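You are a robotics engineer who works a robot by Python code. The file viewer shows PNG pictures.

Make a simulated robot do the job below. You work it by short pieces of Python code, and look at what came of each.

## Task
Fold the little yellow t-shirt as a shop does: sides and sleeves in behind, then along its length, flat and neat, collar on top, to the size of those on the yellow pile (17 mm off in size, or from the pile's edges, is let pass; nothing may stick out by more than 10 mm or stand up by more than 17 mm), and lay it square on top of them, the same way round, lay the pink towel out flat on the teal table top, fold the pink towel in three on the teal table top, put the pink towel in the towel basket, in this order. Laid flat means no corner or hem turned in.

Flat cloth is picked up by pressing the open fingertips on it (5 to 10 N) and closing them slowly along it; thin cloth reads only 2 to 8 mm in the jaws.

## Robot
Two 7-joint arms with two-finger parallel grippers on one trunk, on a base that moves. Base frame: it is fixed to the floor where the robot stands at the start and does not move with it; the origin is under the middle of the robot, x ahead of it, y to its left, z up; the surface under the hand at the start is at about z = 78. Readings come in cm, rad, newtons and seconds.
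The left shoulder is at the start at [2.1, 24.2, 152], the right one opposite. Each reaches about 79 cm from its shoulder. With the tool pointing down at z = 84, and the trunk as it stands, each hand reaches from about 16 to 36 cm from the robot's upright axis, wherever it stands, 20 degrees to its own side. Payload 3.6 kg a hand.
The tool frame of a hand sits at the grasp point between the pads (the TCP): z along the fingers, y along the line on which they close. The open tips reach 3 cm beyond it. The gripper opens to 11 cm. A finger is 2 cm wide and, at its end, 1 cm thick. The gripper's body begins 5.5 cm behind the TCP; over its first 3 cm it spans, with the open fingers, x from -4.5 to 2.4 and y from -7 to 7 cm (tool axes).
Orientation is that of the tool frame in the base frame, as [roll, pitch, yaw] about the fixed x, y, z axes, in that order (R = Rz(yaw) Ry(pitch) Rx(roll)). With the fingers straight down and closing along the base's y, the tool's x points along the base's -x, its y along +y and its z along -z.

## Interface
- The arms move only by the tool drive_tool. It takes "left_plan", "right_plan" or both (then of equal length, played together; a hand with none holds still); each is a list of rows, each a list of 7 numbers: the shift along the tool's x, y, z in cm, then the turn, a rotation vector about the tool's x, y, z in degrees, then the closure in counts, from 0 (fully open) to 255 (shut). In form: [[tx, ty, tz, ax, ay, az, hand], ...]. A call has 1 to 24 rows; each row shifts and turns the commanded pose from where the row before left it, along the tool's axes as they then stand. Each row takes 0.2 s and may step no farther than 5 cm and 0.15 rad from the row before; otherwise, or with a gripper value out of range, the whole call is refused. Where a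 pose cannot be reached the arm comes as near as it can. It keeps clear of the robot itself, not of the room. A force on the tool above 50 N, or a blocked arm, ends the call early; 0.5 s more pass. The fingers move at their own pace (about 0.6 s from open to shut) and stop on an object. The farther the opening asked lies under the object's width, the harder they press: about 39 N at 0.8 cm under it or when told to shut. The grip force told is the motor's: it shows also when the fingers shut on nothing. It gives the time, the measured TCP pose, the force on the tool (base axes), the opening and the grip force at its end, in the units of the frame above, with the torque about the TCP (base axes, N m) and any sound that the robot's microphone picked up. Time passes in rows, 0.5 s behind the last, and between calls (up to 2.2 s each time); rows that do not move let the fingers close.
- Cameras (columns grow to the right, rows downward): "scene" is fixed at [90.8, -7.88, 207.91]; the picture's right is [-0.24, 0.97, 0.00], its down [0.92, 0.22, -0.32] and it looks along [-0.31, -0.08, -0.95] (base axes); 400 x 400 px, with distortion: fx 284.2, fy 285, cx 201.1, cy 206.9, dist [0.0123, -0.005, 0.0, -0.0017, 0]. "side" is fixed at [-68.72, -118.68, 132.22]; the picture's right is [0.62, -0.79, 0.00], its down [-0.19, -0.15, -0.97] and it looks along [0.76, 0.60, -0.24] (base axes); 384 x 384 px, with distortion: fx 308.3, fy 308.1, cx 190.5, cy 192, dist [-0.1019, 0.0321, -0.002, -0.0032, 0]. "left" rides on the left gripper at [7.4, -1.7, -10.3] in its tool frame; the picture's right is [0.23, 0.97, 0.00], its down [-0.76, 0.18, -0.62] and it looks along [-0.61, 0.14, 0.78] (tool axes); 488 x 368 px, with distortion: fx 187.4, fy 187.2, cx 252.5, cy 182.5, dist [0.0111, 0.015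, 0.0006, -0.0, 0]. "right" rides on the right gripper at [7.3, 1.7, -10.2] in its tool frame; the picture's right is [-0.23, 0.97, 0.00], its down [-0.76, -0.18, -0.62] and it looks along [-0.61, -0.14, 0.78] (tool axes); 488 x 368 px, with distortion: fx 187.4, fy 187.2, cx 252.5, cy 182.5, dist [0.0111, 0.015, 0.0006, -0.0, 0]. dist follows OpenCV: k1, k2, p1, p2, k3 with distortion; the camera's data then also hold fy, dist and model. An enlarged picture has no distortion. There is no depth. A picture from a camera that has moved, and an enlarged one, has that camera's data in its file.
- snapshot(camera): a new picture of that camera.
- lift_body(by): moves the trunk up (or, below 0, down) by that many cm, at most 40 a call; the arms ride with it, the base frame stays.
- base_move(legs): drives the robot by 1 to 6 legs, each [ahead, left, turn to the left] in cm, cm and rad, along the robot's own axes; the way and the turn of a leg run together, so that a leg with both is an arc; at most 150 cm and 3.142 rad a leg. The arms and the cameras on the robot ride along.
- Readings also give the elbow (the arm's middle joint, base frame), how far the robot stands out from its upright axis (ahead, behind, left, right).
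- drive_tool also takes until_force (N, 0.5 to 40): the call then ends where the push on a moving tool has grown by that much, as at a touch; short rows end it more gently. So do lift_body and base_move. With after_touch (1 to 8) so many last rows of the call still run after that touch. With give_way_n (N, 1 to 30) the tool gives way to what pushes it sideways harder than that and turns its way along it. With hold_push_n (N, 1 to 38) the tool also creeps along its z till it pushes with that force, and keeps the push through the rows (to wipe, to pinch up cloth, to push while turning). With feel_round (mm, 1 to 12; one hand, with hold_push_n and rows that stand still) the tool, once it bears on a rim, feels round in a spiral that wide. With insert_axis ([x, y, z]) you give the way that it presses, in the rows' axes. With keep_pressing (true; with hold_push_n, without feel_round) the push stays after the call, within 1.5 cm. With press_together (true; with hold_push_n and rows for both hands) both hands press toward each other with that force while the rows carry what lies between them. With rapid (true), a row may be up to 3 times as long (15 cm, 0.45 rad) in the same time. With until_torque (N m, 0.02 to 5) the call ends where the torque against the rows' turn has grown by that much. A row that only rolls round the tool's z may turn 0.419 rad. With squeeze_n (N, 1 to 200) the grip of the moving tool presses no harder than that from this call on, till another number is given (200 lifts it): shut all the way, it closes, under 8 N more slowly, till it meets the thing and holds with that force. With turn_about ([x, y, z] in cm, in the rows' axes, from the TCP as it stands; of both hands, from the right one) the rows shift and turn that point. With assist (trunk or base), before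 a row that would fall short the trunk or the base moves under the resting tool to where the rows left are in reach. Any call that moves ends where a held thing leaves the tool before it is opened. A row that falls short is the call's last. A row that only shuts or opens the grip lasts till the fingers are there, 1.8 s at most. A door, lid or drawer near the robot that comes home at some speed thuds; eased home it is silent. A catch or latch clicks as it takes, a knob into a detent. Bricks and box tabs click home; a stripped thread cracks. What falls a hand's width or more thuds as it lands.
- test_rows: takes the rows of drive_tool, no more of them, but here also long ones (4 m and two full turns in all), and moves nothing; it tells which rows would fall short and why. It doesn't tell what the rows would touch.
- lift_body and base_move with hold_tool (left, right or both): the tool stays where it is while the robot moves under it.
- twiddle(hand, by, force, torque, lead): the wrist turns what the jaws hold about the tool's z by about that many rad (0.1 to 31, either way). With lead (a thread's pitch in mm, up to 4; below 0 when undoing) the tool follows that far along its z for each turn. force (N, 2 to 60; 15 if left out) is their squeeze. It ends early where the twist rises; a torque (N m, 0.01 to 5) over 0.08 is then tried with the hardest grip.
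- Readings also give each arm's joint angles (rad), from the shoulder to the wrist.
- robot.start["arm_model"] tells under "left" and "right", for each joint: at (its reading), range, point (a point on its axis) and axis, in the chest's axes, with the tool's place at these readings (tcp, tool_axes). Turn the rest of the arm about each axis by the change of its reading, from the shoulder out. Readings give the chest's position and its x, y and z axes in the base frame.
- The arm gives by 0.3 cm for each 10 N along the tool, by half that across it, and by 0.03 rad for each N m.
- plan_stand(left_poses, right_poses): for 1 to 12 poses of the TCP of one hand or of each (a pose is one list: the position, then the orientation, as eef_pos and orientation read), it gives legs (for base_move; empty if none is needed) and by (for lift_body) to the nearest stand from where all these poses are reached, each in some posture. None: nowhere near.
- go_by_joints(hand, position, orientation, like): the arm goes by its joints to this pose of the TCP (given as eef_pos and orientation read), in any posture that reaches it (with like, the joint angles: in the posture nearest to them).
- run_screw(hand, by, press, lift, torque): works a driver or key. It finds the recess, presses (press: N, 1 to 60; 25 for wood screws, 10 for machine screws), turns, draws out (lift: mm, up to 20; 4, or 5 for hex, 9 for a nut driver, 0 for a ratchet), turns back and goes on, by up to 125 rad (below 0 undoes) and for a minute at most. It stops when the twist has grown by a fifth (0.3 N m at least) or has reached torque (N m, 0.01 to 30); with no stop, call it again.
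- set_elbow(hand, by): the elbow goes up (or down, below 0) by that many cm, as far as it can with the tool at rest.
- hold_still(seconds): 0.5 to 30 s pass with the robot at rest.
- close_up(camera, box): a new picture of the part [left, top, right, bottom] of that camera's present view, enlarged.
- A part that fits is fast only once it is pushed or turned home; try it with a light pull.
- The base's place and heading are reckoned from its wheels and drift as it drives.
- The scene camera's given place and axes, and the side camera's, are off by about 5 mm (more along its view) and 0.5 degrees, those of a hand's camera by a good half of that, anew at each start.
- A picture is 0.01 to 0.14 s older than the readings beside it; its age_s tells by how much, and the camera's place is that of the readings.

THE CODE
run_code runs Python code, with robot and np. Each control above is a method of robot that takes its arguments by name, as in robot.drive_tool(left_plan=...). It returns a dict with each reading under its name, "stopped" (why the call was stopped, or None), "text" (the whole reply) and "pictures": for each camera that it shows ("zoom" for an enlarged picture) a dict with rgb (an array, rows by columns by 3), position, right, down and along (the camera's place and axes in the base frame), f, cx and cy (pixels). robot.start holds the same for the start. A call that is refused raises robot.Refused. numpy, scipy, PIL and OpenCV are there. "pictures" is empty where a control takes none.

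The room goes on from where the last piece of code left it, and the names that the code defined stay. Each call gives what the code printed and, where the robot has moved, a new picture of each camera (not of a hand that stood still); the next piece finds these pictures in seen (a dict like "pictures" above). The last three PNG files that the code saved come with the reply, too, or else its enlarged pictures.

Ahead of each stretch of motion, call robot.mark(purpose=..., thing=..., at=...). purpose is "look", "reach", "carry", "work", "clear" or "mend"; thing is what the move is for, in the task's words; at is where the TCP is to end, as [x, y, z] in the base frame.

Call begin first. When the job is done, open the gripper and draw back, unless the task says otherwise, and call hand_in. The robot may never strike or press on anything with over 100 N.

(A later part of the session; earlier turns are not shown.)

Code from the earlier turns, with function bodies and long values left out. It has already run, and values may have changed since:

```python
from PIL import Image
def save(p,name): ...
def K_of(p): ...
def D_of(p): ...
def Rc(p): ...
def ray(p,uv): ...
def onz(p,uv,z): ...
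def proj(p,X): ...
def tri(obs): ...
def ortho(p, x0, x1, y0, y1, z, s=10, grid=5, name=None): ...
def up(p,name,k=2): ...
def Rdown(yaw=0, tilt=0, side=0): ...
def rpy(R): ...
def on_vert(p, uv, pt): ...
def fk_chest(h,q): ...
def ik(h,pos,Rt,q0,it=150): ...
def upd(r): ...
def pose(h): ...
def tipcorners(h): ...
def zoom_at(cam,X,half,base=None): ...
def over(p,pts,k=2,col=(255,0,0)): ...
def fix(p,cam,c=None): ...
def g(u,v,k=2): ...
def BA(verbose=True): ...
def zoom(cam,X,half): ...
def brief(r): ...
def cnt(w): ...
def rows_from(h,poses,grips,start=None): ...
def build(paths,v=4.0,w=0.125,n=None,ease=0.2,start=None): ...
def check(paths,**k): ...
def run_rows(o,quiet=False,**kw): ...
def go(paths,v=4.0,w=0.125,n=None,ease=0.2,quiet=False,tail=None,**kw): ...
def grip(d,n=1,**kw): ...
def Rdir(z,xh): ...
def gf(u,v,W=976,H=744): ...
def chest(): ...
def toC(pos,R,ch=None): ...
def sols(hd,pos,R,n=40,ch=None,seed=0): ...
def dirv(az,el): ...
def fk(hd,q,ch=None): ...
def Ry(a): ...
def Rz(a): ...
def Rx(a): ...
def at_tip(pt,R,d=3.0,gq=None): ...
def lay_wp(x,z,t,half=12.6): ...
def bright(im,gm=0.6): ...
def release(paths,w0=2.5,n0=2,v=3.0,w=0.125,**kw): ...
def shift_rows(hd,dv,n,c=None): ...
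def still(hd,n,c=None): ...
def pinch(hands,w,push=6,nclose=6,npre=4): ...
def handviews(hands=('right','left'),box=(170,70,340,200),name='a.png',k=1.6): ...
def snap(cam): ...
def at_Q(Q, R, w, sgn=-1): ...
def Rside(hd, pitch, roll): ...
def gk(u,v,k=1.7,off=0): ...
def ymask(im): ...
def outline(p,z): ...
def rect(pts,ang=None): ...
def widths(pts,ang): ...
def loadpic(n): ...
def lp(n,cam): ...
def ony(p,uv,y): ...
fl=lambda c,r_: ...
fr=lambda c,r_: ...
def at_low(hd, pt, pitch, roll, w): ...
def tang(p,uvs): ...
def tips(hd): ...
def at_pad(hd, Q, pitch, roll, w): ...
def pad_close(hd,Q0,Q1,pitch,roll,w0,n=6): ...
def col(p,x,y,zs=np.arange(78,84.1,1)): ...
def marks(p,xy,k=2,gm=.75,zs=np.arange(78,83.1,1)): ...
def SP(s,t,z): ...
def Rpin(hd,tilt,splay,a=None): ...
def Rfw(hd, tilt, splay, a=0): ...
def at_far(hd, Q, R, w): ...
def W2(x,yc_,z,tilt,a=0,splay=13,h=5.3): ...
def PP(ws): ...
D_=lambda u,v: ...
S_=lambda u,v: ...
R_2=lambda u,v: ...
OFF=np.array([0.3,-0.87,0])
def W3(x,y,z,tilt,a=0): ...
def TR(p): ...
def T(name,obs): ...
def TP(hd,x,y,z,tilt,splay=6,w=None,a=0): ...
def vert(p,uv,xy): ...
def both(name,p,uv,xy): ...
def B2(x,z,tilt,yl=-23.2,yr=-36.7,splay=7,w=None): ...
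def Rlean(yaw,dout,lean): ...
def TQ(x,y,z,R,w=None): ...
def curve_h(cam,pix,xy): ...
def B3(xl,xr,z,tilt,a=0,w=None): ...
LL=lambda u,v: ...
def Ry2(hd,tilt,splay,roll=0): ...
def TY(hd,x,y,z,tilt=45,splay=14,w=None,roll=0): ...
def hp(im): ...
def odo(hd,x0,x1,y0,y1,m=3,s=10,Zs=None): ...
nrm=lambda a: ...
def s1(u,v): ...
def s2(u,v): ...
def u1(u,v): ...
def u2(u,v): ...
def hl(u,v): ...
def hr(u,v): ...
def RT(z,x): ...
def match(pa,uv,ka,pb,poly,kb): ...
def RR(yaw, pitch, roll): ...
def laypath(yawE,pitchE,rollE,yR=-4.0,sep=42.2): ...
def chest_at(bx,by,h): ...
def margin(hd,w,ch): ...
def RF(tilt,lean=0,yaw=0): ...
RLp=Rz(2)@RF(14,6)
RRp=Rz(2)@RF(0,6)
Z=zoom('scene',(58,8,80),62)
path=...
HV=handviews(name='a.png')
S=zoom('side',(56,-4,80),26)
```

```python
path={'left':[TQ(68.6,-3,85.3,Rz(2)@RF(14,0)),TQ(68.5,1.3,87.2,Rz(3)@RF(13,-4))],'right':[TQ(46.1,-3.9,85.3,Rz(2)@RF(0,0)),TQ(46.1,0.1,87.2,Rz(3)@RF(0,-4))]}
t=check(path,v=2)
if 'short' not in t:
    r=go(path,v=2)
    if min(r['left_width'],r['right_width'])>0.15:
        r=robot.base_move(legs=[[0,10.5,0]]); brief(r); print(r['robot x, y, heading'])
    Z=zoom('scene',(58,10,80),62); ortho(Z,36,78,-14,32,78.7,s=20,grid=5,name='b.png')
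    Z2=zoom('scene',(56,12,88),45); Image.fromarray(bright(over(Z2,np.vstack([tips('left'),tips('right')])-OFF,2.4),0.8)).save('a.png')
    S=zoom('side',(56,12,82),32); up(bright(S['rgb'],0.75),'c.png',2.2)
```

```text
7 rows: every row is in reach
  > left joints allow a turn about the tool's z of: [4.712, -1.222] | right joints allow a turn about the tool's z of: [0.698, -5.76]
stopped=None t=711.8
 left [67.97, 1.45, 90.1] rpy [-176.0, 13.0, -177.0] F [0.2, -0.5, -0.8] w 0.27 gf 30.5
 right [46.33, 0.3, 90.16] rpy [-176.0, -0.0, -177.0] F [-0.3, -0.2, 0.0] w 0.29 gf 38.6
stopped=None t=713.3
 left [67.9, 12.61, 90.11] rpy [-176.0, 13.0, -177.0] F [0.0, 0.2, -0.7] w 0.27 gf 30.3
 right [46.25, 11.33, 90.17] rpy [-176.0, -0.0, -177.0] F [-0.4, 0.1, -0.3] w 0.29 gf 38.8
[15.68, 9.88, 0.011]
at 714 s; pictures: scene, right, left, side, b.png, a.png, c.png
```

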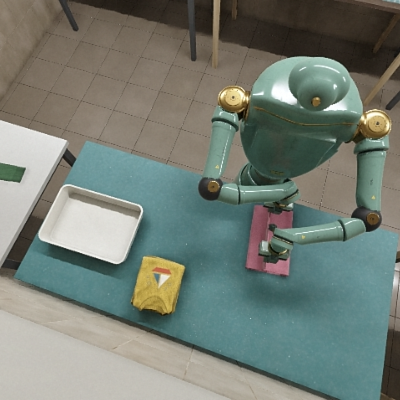

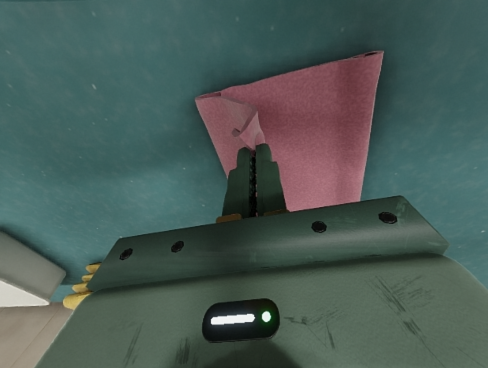

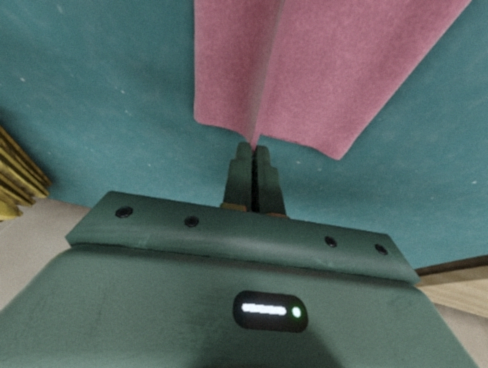

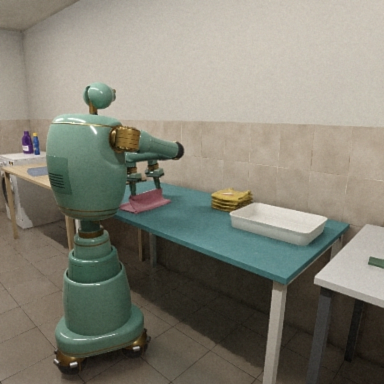

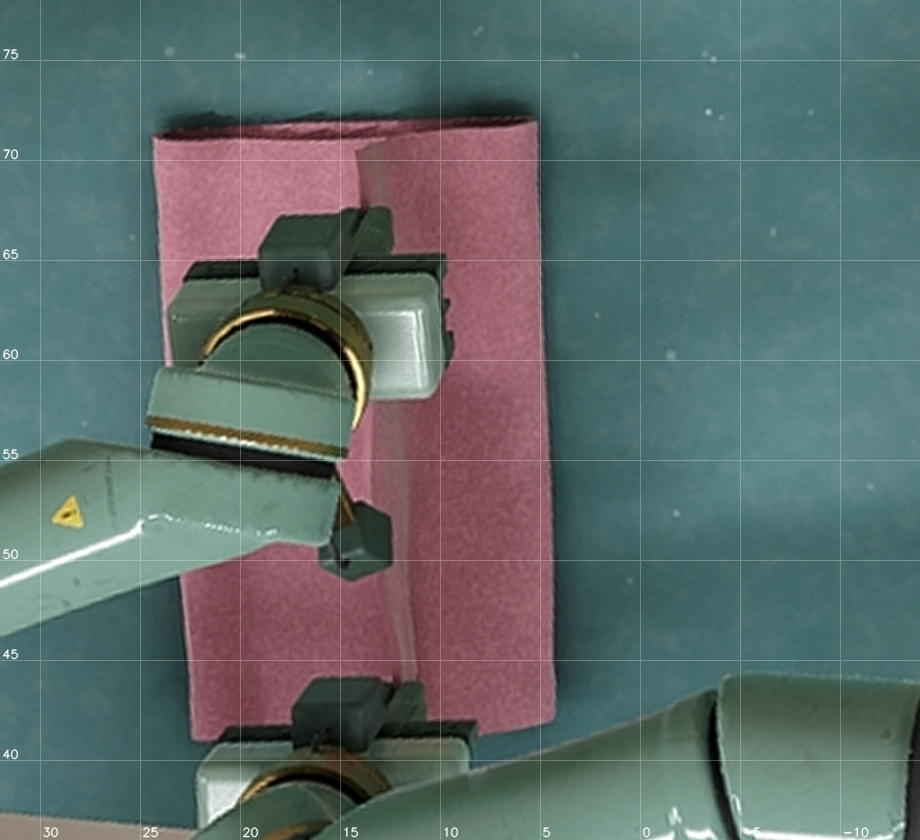

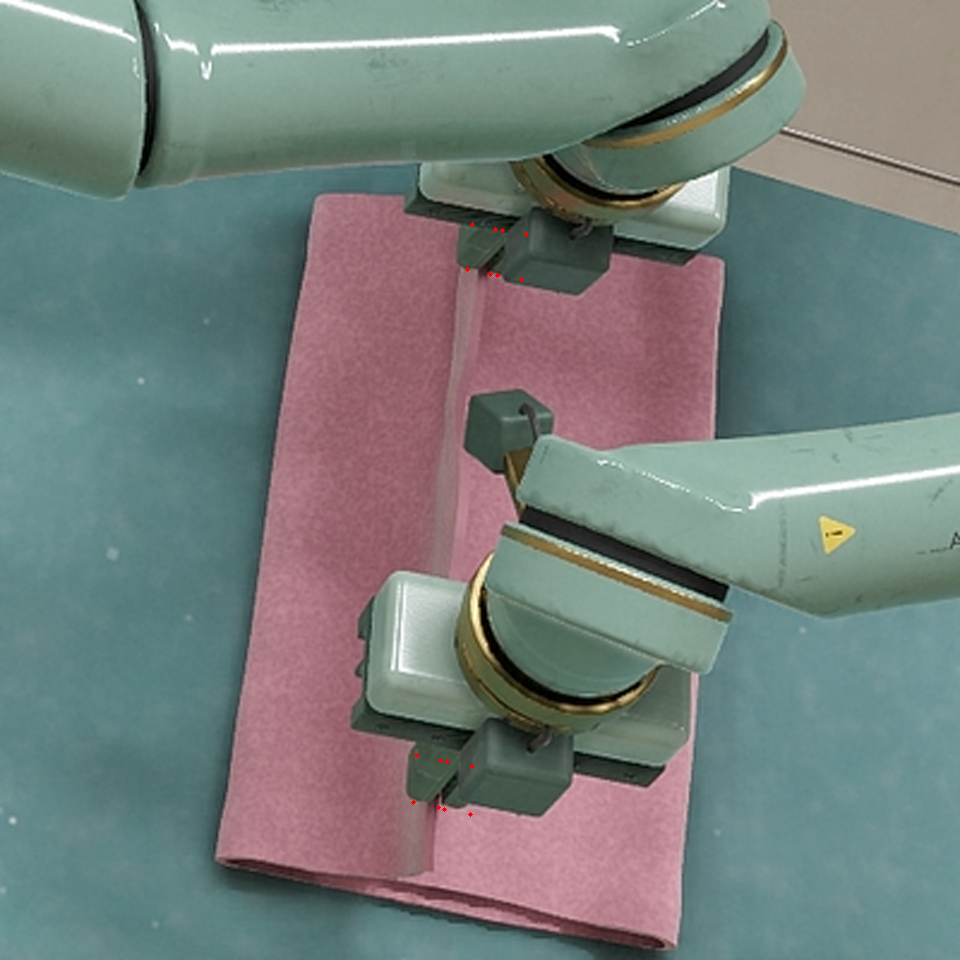

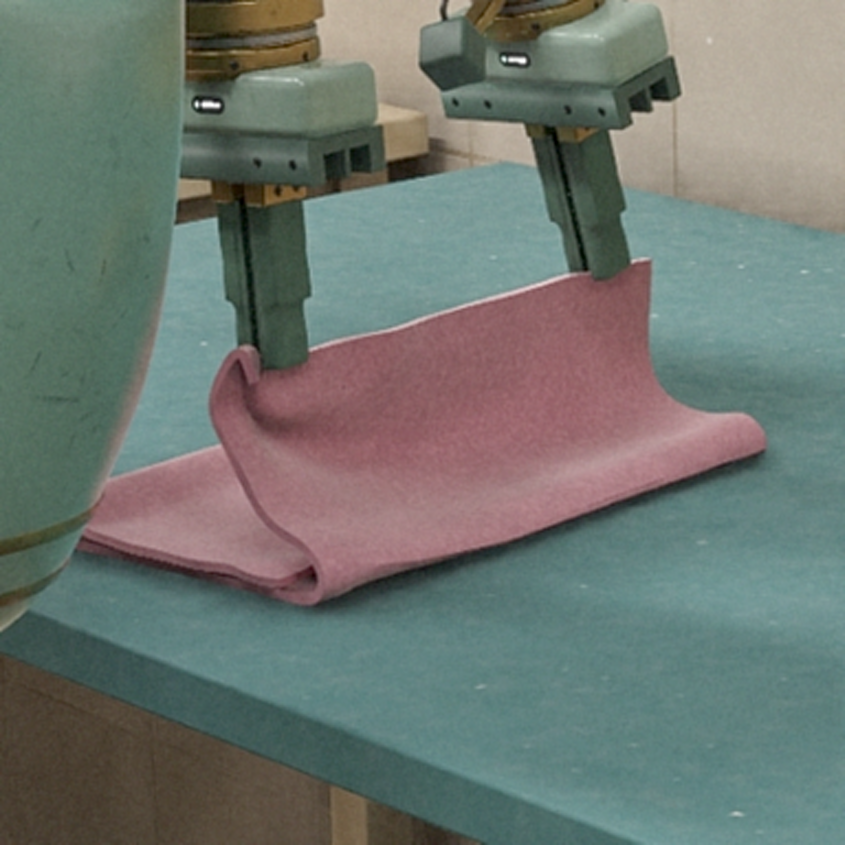

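```python
OFF[:]=[0.3,0.3,0]
path={'left':[TQ(68.2,16.6,84.2,Rz(3)@RF(13,-7)),TQ(67.95,20.7,80.6,Rz(3)@RF(13,-10))],'right':[TQ(45.7,14.9,84.2,Rz(3)@RF(0,-7)),TQ(45.5,18.5,80.6,Rz(3)@RF(0,-10))]}
t=check(path,v=2)
if 'short' not in t:
    r=go(path,v=2)
    HV=handviews(name='a.png',box=(100,20,430,268))
    Z=zoom('scene',(57,15,80),52); ortho(Z,36,78,-2,32,79.0,s=22,grid=5,name='b.png')
    S=zoom('side',(56,14,81),28); up(bright(S['rgb'],0.75),'c.png',2.2)
```

```text
7 rows: every row is in reach
  > left joints allow a turn about the tool's z of: [4.538, -1.571] | right joints allow a turn about the tool's z of: [0.698, -5.411]
stopped=None t=716.1
 left [67.53, 21.43, 83.5] rpy [-170.0, 13.0, -177.0] F [0.2, -0.6, -0.5] w 0.27 gf 29.7
 right [45.71, 19.26, 83.54] rpy [-170.0, 0.0, -177.0] F [-0.2, -0.2, 0.1] w 0.29 gf 39.5
at 716 s; pictures: scene, right, left, side, a.png, b.png, c.png
```

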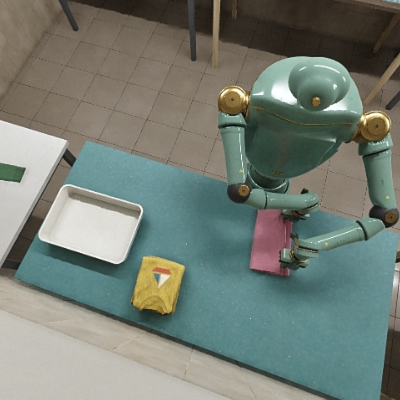

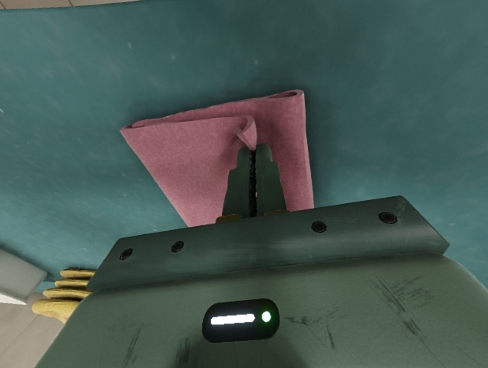

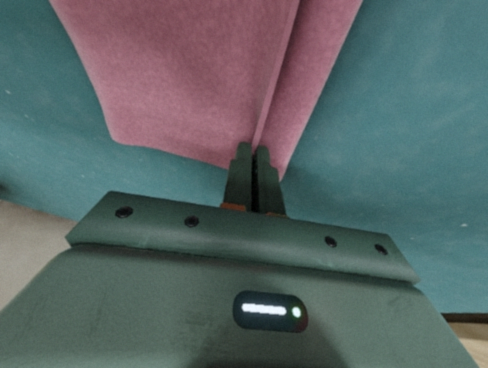

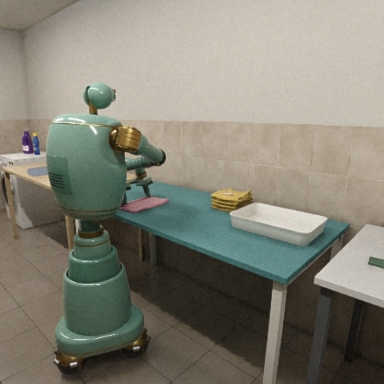

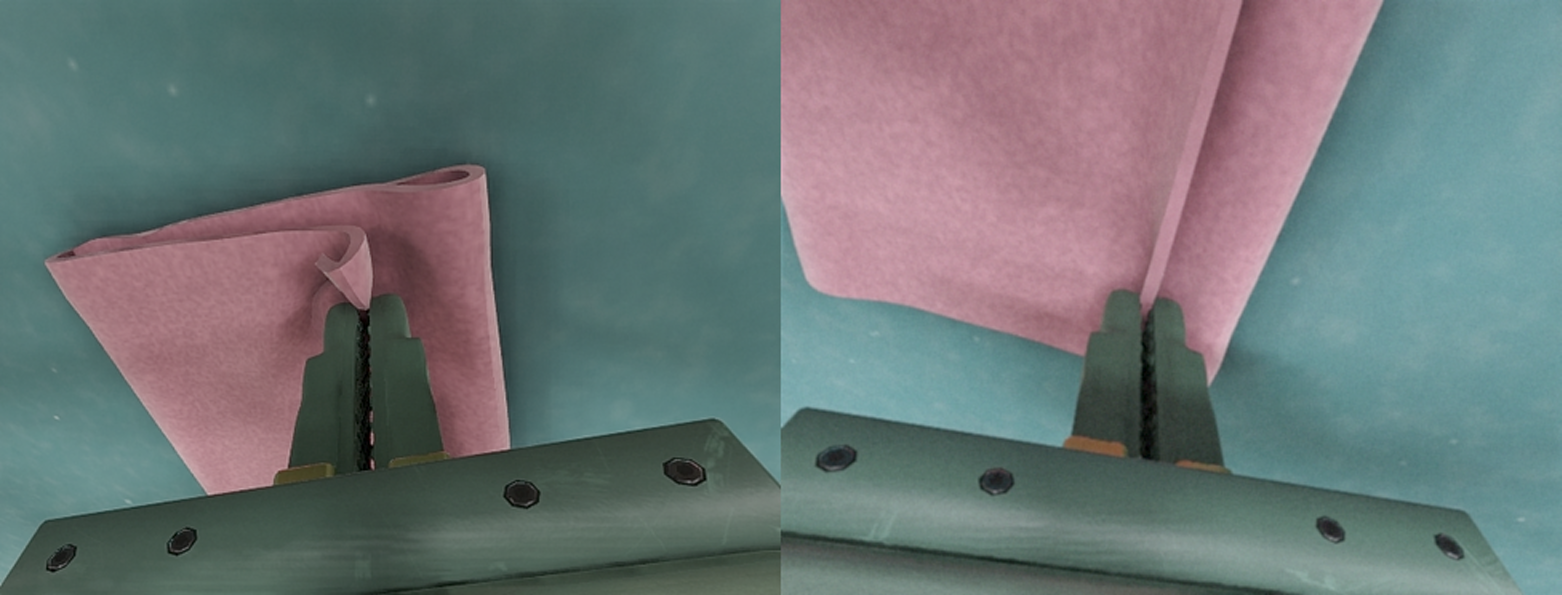

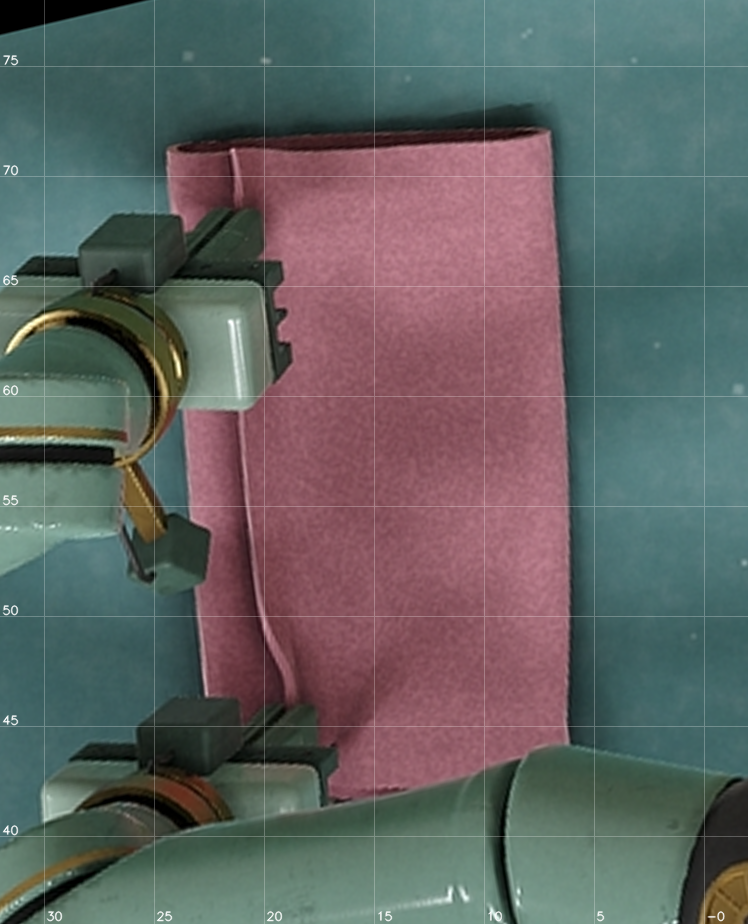

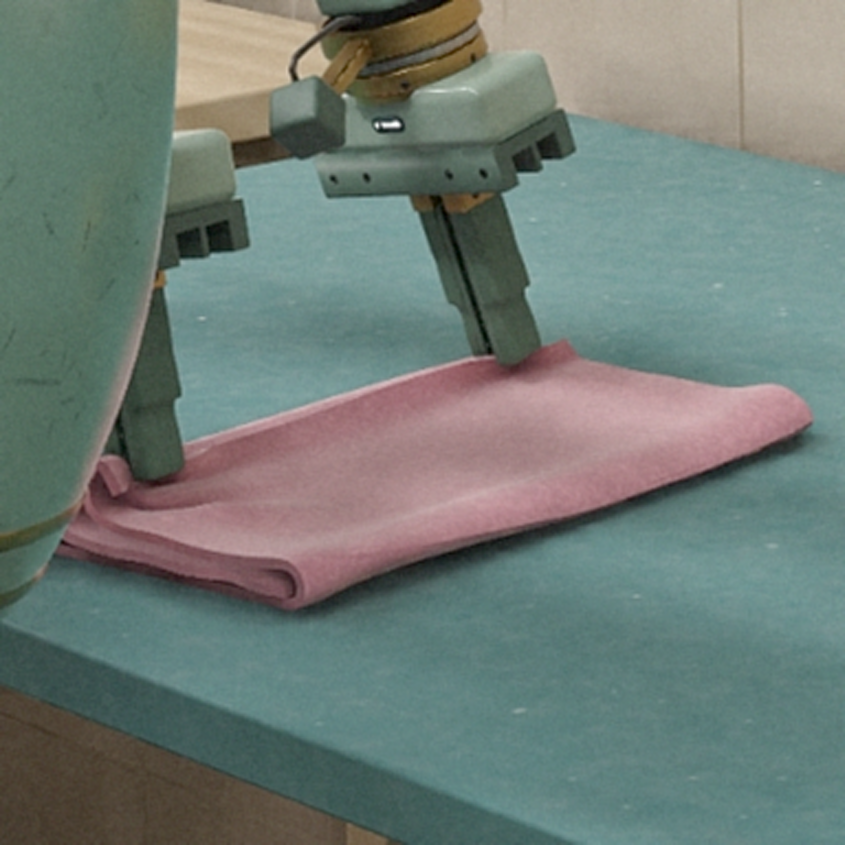

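```python
path={'left':[TQ(67.95,21.8,80.6,Rz(3)@RF(13,-10))],'right':[TQ(45.1,18.9,80.6,Rz(3)@RF(0,-10))]}
r=go(path,n=3,quiet=True)
robot.mark(purpose='clear',thing='pink towel',at=[66,25,91])
path={'left':[TQ(67.9,23.0,83,Rz(3)@RF(12,-9),2.6),TQ(67.3,24.8,88,Rz(3)@RF(9,-6),5)],'right':[TQ(45.1,20.2,83,Rz(3)@RF(0,-9),2.6),TQ(45.5,23,88,Rz(3)@RF(0,-6),5)]}
r=release(path,w0=2.6,n0=2,v=2)
HV=handviews(name='a.png',box=(100,20,430,268))
Z=zoom('scene',(57,15,80),52); ortho(Z,36,78,-2,32,79.0,s=22,grid=5,name='b.png')
S=zoom('side',(56,14,81),28); up(bright(S['rgb'],0.75),'c.png',2.2)
```

```text
> left joints allow a turn about the tool's z of: [4.538, -1.571] | right joints allow a turn about the tool's z of: [0.698, -5.411]
  > left joints allow a turn about the tool's z of: [4.538, -1.396] | right joints allow a turn about the tool's z of: [0.873, -5.76]
stopped=None t=719.3
 left [67.11, 25.43, 90.93] rpy [-174.0, 10.0, -177.0] F [0.5, -0.3, -0.6] w 4.96 gf 0.0
 right [45.78, 23.65, 91.02] rpy [-174.0, 0.0, -177.0] F [-0.4, 0.1, -0.1] w 5.01 gf 0.0
at 719 s; pictures: scene, right, left, side, a.png, b.png, c.png
```

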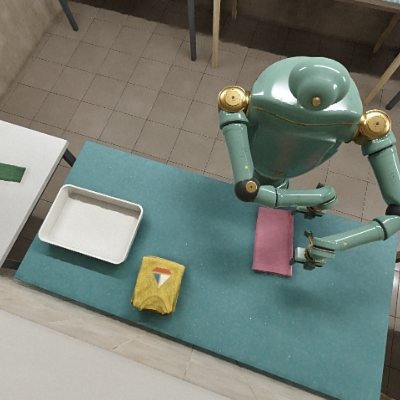

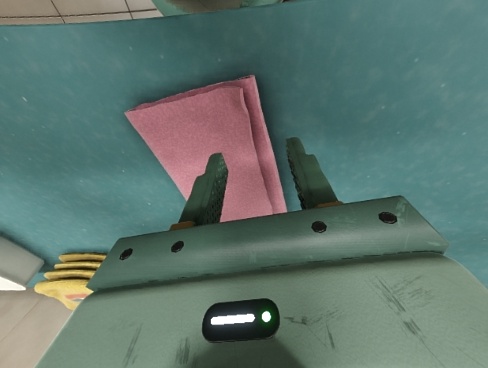

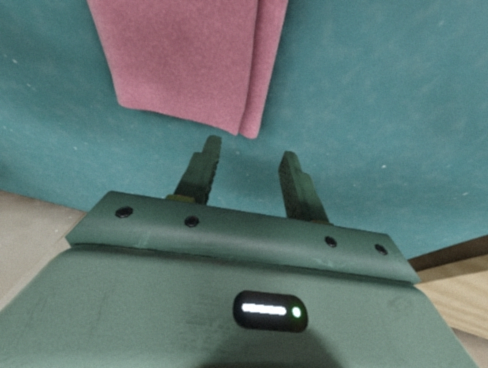

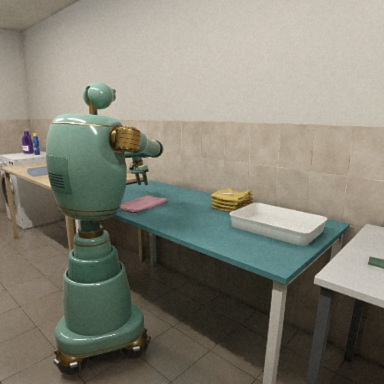

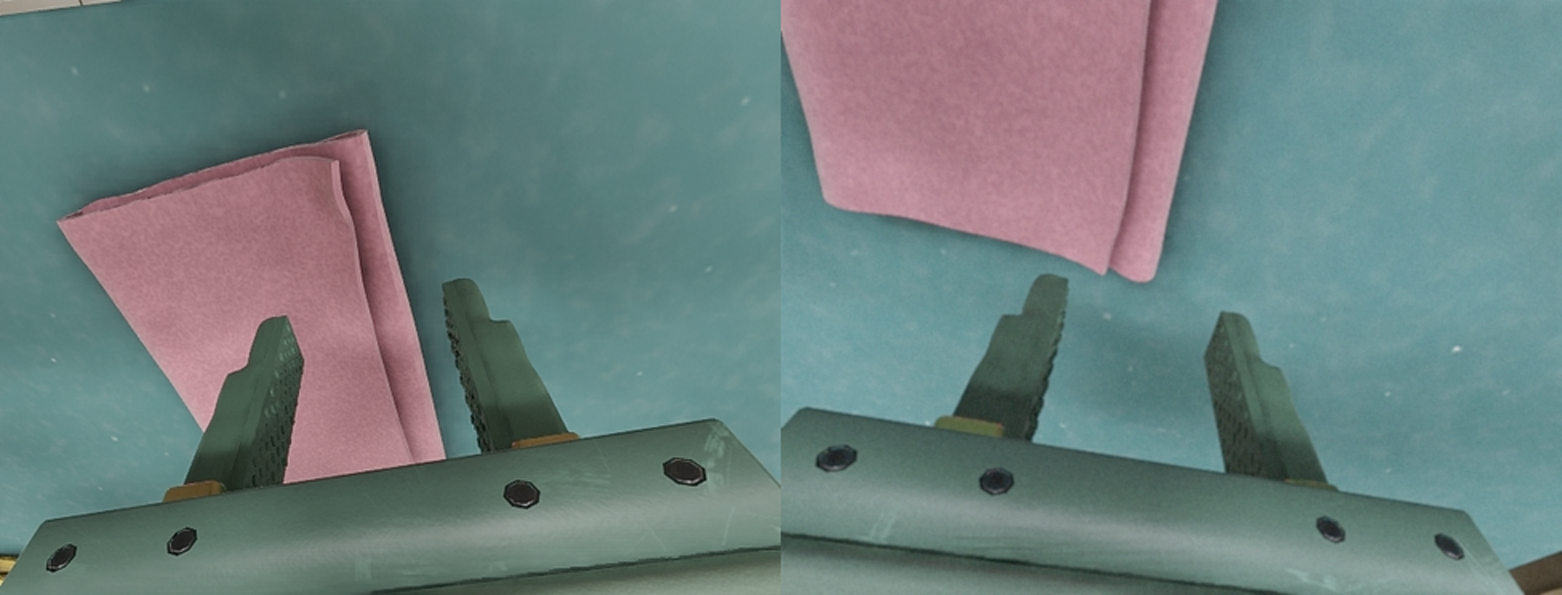

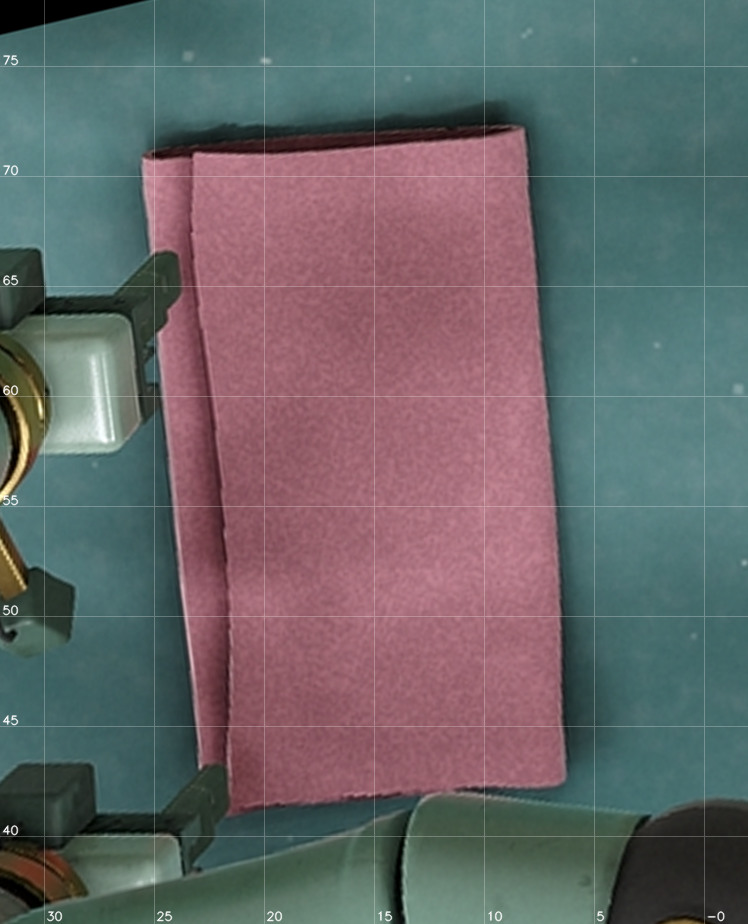

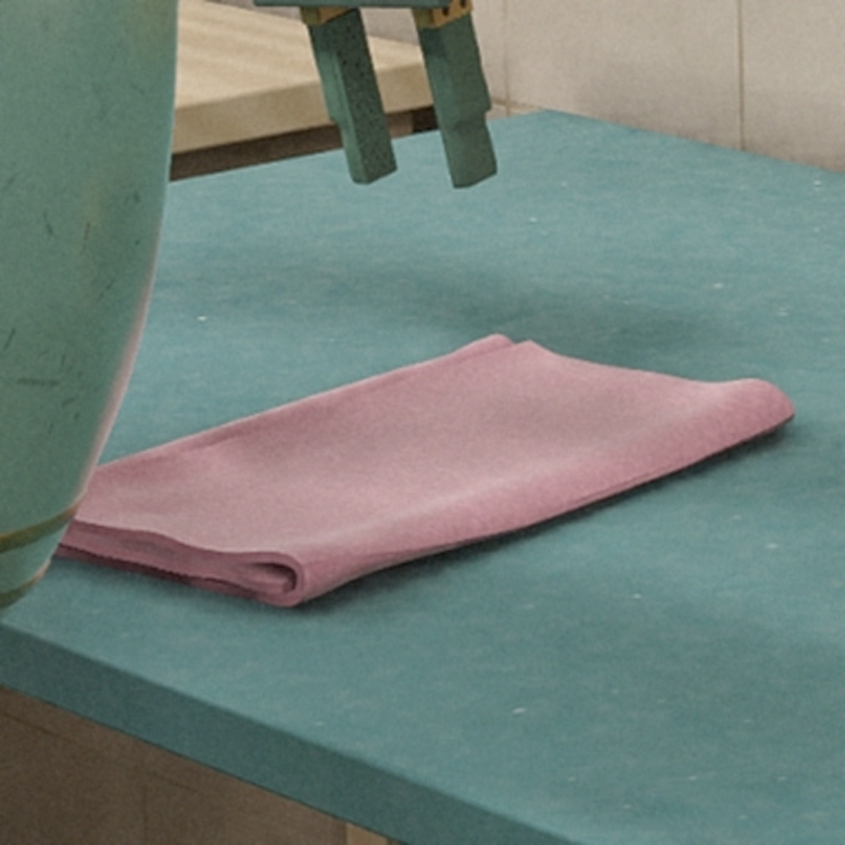

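```python
ZB=zoom('scene',(69,-65,82),68)
ortho(ZB,48,92,-92,-40,86,s=17,grid=5,name='a.png')
ortho(ZB,48,92,-92,-40,78.5,s=17,grid=5,name='b.png')
SB=zoom('side',(69,-65,82),60); up(bright(SB['rgb'],0.9),'c.png',2.2)
```

```text
at 719 s; pictures: a.png, b.png, c.png
```

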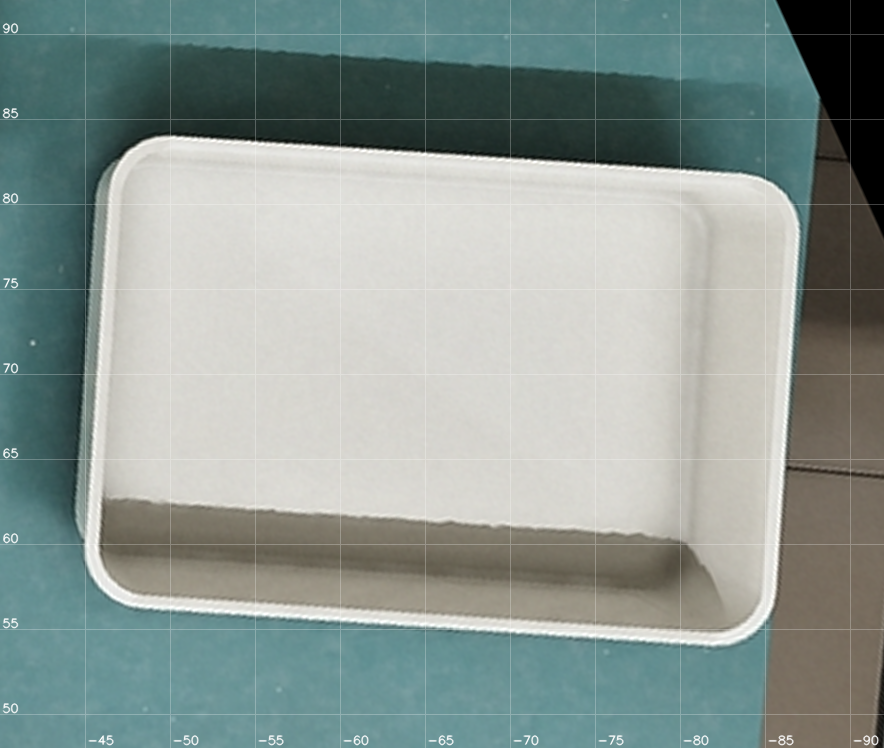

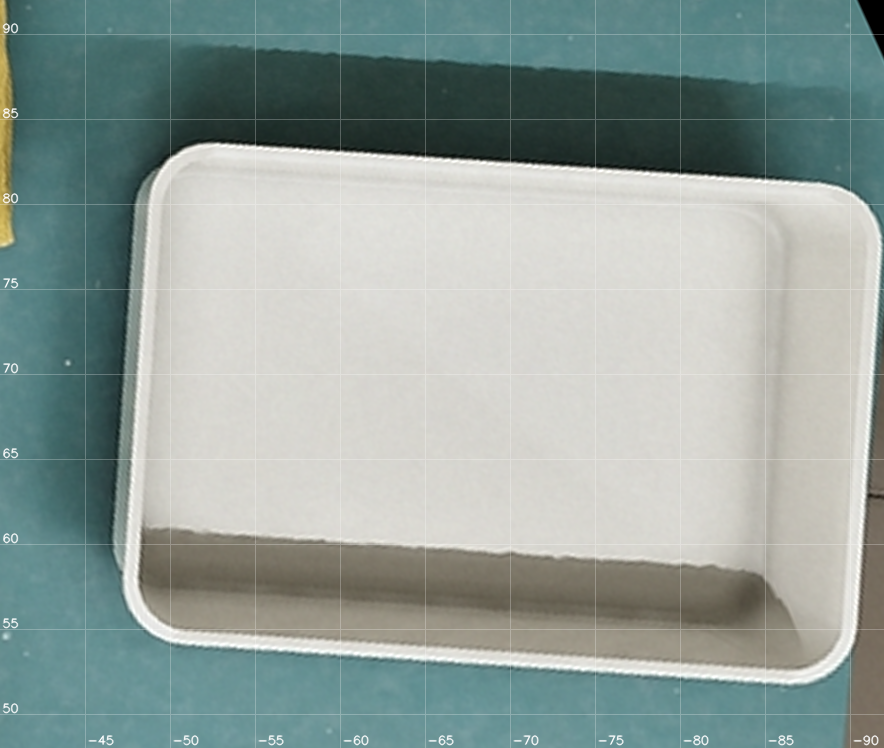

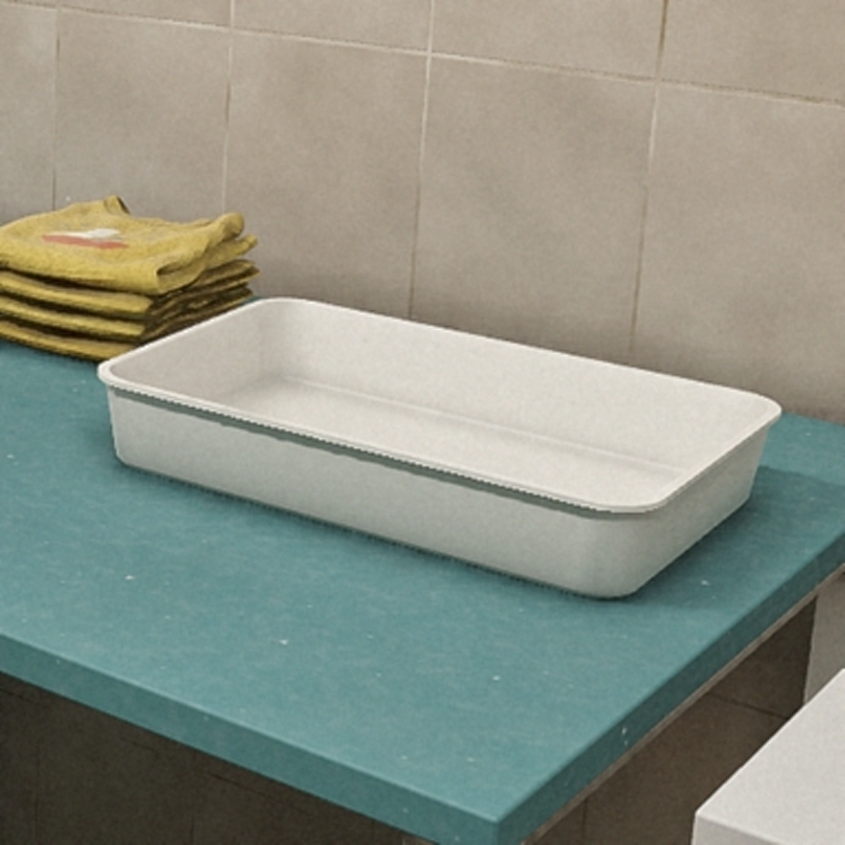

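```python
robot.mark(purpose='reach',thing='pink towel',at=[67,16.8,82.7])
Rp=Rdown(4.5)
path={'left':[TQ(66.9,18.5,84,Rz(4)@RF(3,-2),7),TQ(66.8,16.4,79.95,Rp,7)],'right':[TQ(46.2,16.7,84,Rz(4)@RF(0,-2),7),TQ(46.3,14.65,79.85,Rp,7)]}
t=check(path,v=2.5)
ch=chest_at(17,-66,0)
for hd,w in [('left',TQ(69.7,-55.8,79.5,Rdown(86.4))),('right',TQ(68.4,-76.3,79.5,Rdown(86.4))),('left',TQ(66,-55.8,95,Rdown(86.4))),('right',TQ(65,-76.3,95,Rdown(86.4)))]:
    q=margin(hd,w,ch); print('  ',hd,(w[0]).round(0),None if q is None else q.round(2))
if 'short' not in t:
    r=go(path,v=2.5)
    HV=handviews(name='a.png',box=(100,20,430,268))
    S=zoom('side',(56,14,81),28); up(bright(S['rgb'],0.75),'c.png',2.2)
```

```text
7 rows: every row is in reach
   left [ 70. -56.  82.] [ 0.93  0.2  -0.89  1.19  1.38 -2.02  2.87]
   right [ 69. -76.  82.] [ 1.2   0.3  -1.43  1.24  1.64 -1.68 -0.06]
   left [ 66. -56.  98.] [ 1.3   0.43 -1.18  1.62  2.03 -2.25 -2.88]
   right [ 65. -76.  98.] [ 1.37  0.42 -1.29  1.64  2.03 -2.15  0.39]
  > left joints allow a turn about the tool's z of: [4.538, -1.396] | right joints allow a turn about the tool's z of: [0.698, -5.236]
stopped=None t=721.2
 left [67.05, 16.69, 82.9] rpy [180.0, -0.0, -176.0] F [0.5, -0.1, -0.5] w 6.88 gf 0.1
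 right [46.56, 14.92, 82.83] rpy [-180.0, -0.0, -176.0] F [-0.4, 0.3, 0.0] w 6.82 gf 0.1
at 721 s; pictures: scene, right, left, side, a.png, c.png
```

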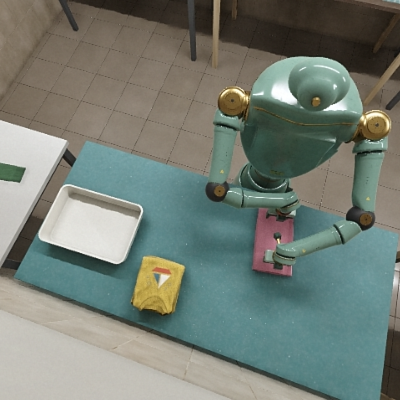

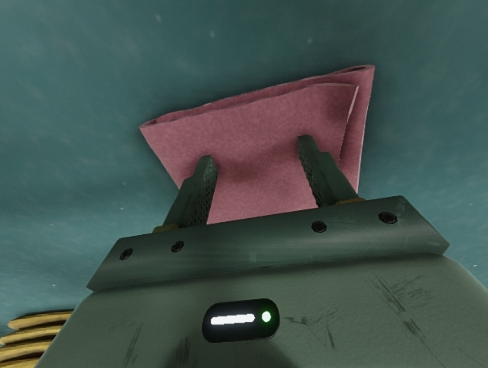

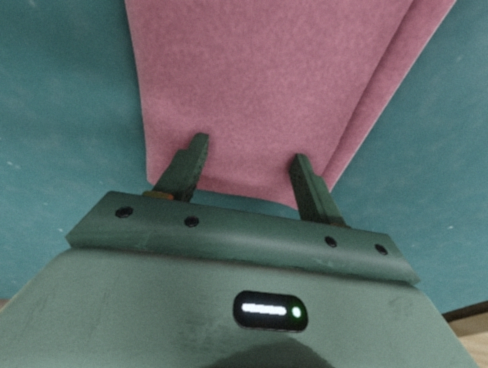

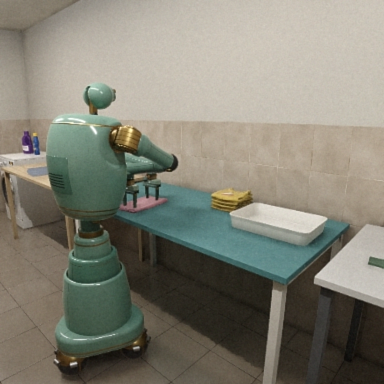

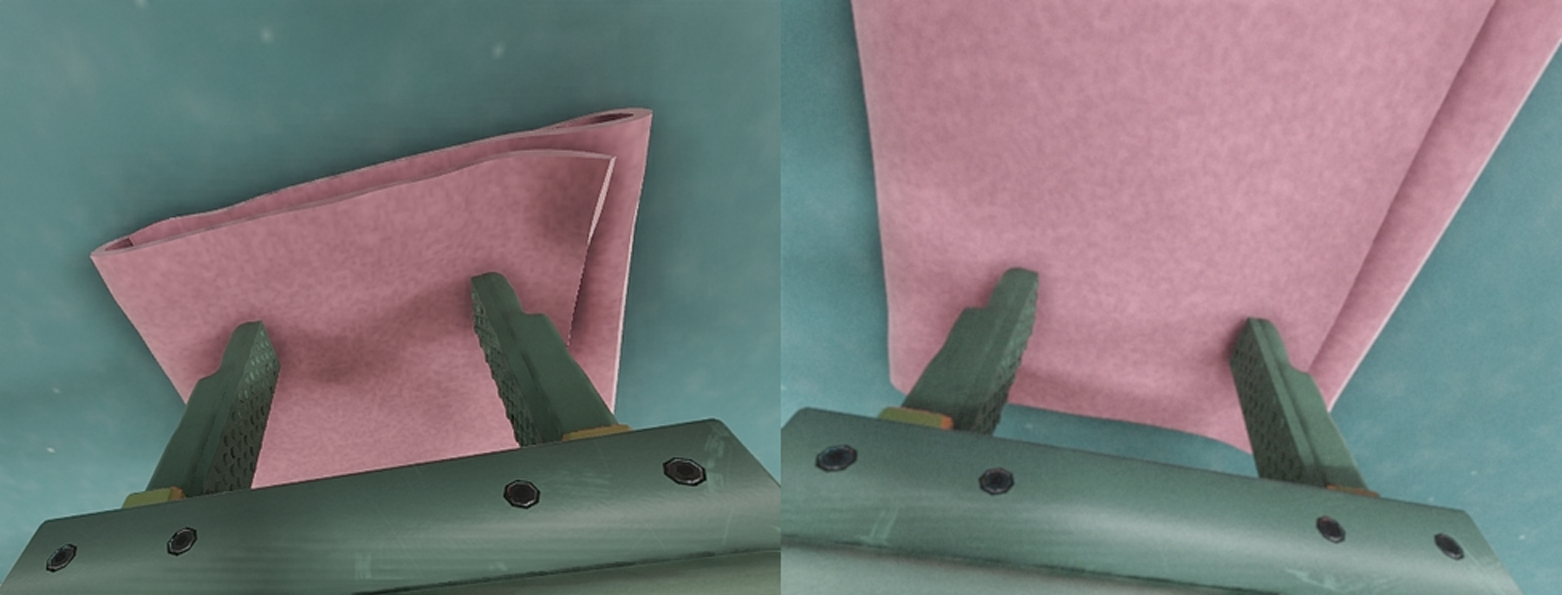

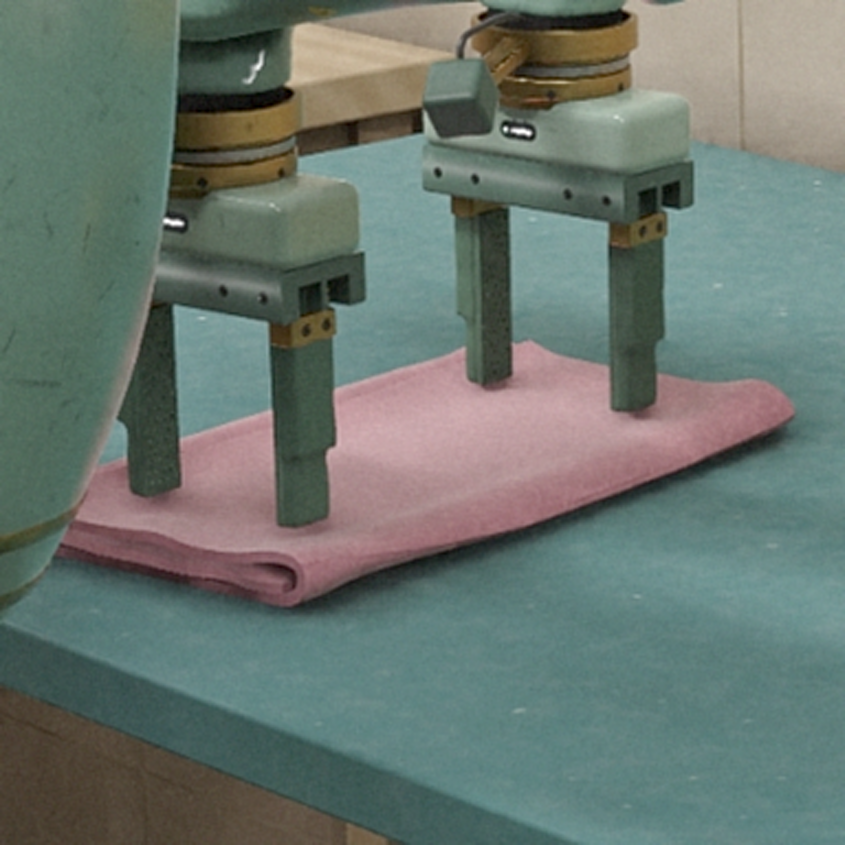

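```python
def two(cx,cy,z,az,half=10.29,w=None,tilt=0):
    u=np.array([np.cos(np.radians(az)),np.sin(np.radians(az))]); R=Rz(az-0.4)@Rx(tilt)@Rdown(0)
    return {'left':TQ(cx+half*u[0],cy+half*u[1],z,R,w),'right':TQ(cx-half*u[0],cy-half*u[1],z,R,w)}
def seq(L): return {h:[d[h] for d in L] for h in('left','right')}
for dy in (0,5):
    check(seq([two(56.5,15.5,86,6),two(59,15,93,30),two(64,14,93.5,60),two(67.8,10+dy,93,86.4),two(67.8,10+dy,79.5,86.4)]))
```

```text
21 rows: every row is in reach
21 rows: every row is in reach
at 721 s; pictures: scene, side
```

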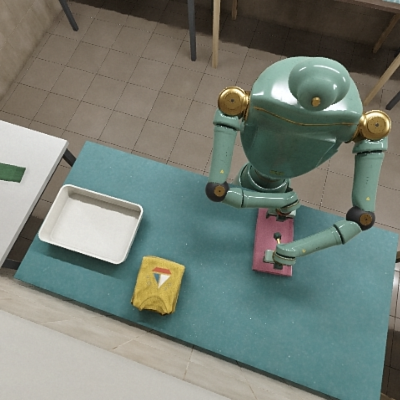

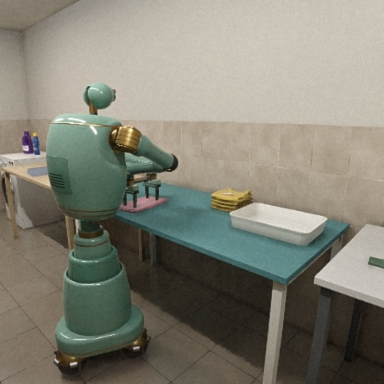

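```python
r=pinch(['left','right'],7,push=7,nclose=8,npre=3)
HV=handviews(name='a.png',box=(130,40,400,243))
S=zoom('side',(56,14,81),28); up(bright(S['rgb'],0.75),'c.png',2.2)
Z=zoom('scene',(66,16,80),34); up(bright(Z['rgb'],0.75),'b.png',2.2)
```

```text
> left joints allow a turn about the tool's z of: [4.538, -1.396] | right joints allow a turn about the tool's z of: [0.698, -5.061]
stopped=None t=725.6
 left [66.99, 16.59, 82.41] rpy [180.0, -0.0, -175.0] F [-3.4, -0.9, 7.8] w 1.22 gf 38.4
 right [46.52, 14.99, 82.1] rpy [180.0, -0.0, -176.0] F [1.6, 0.1, 7.0] w 1.25 gf 36.1
at 726 s; pictures: scene, right, left, side, a.png, c.png, b.png
```

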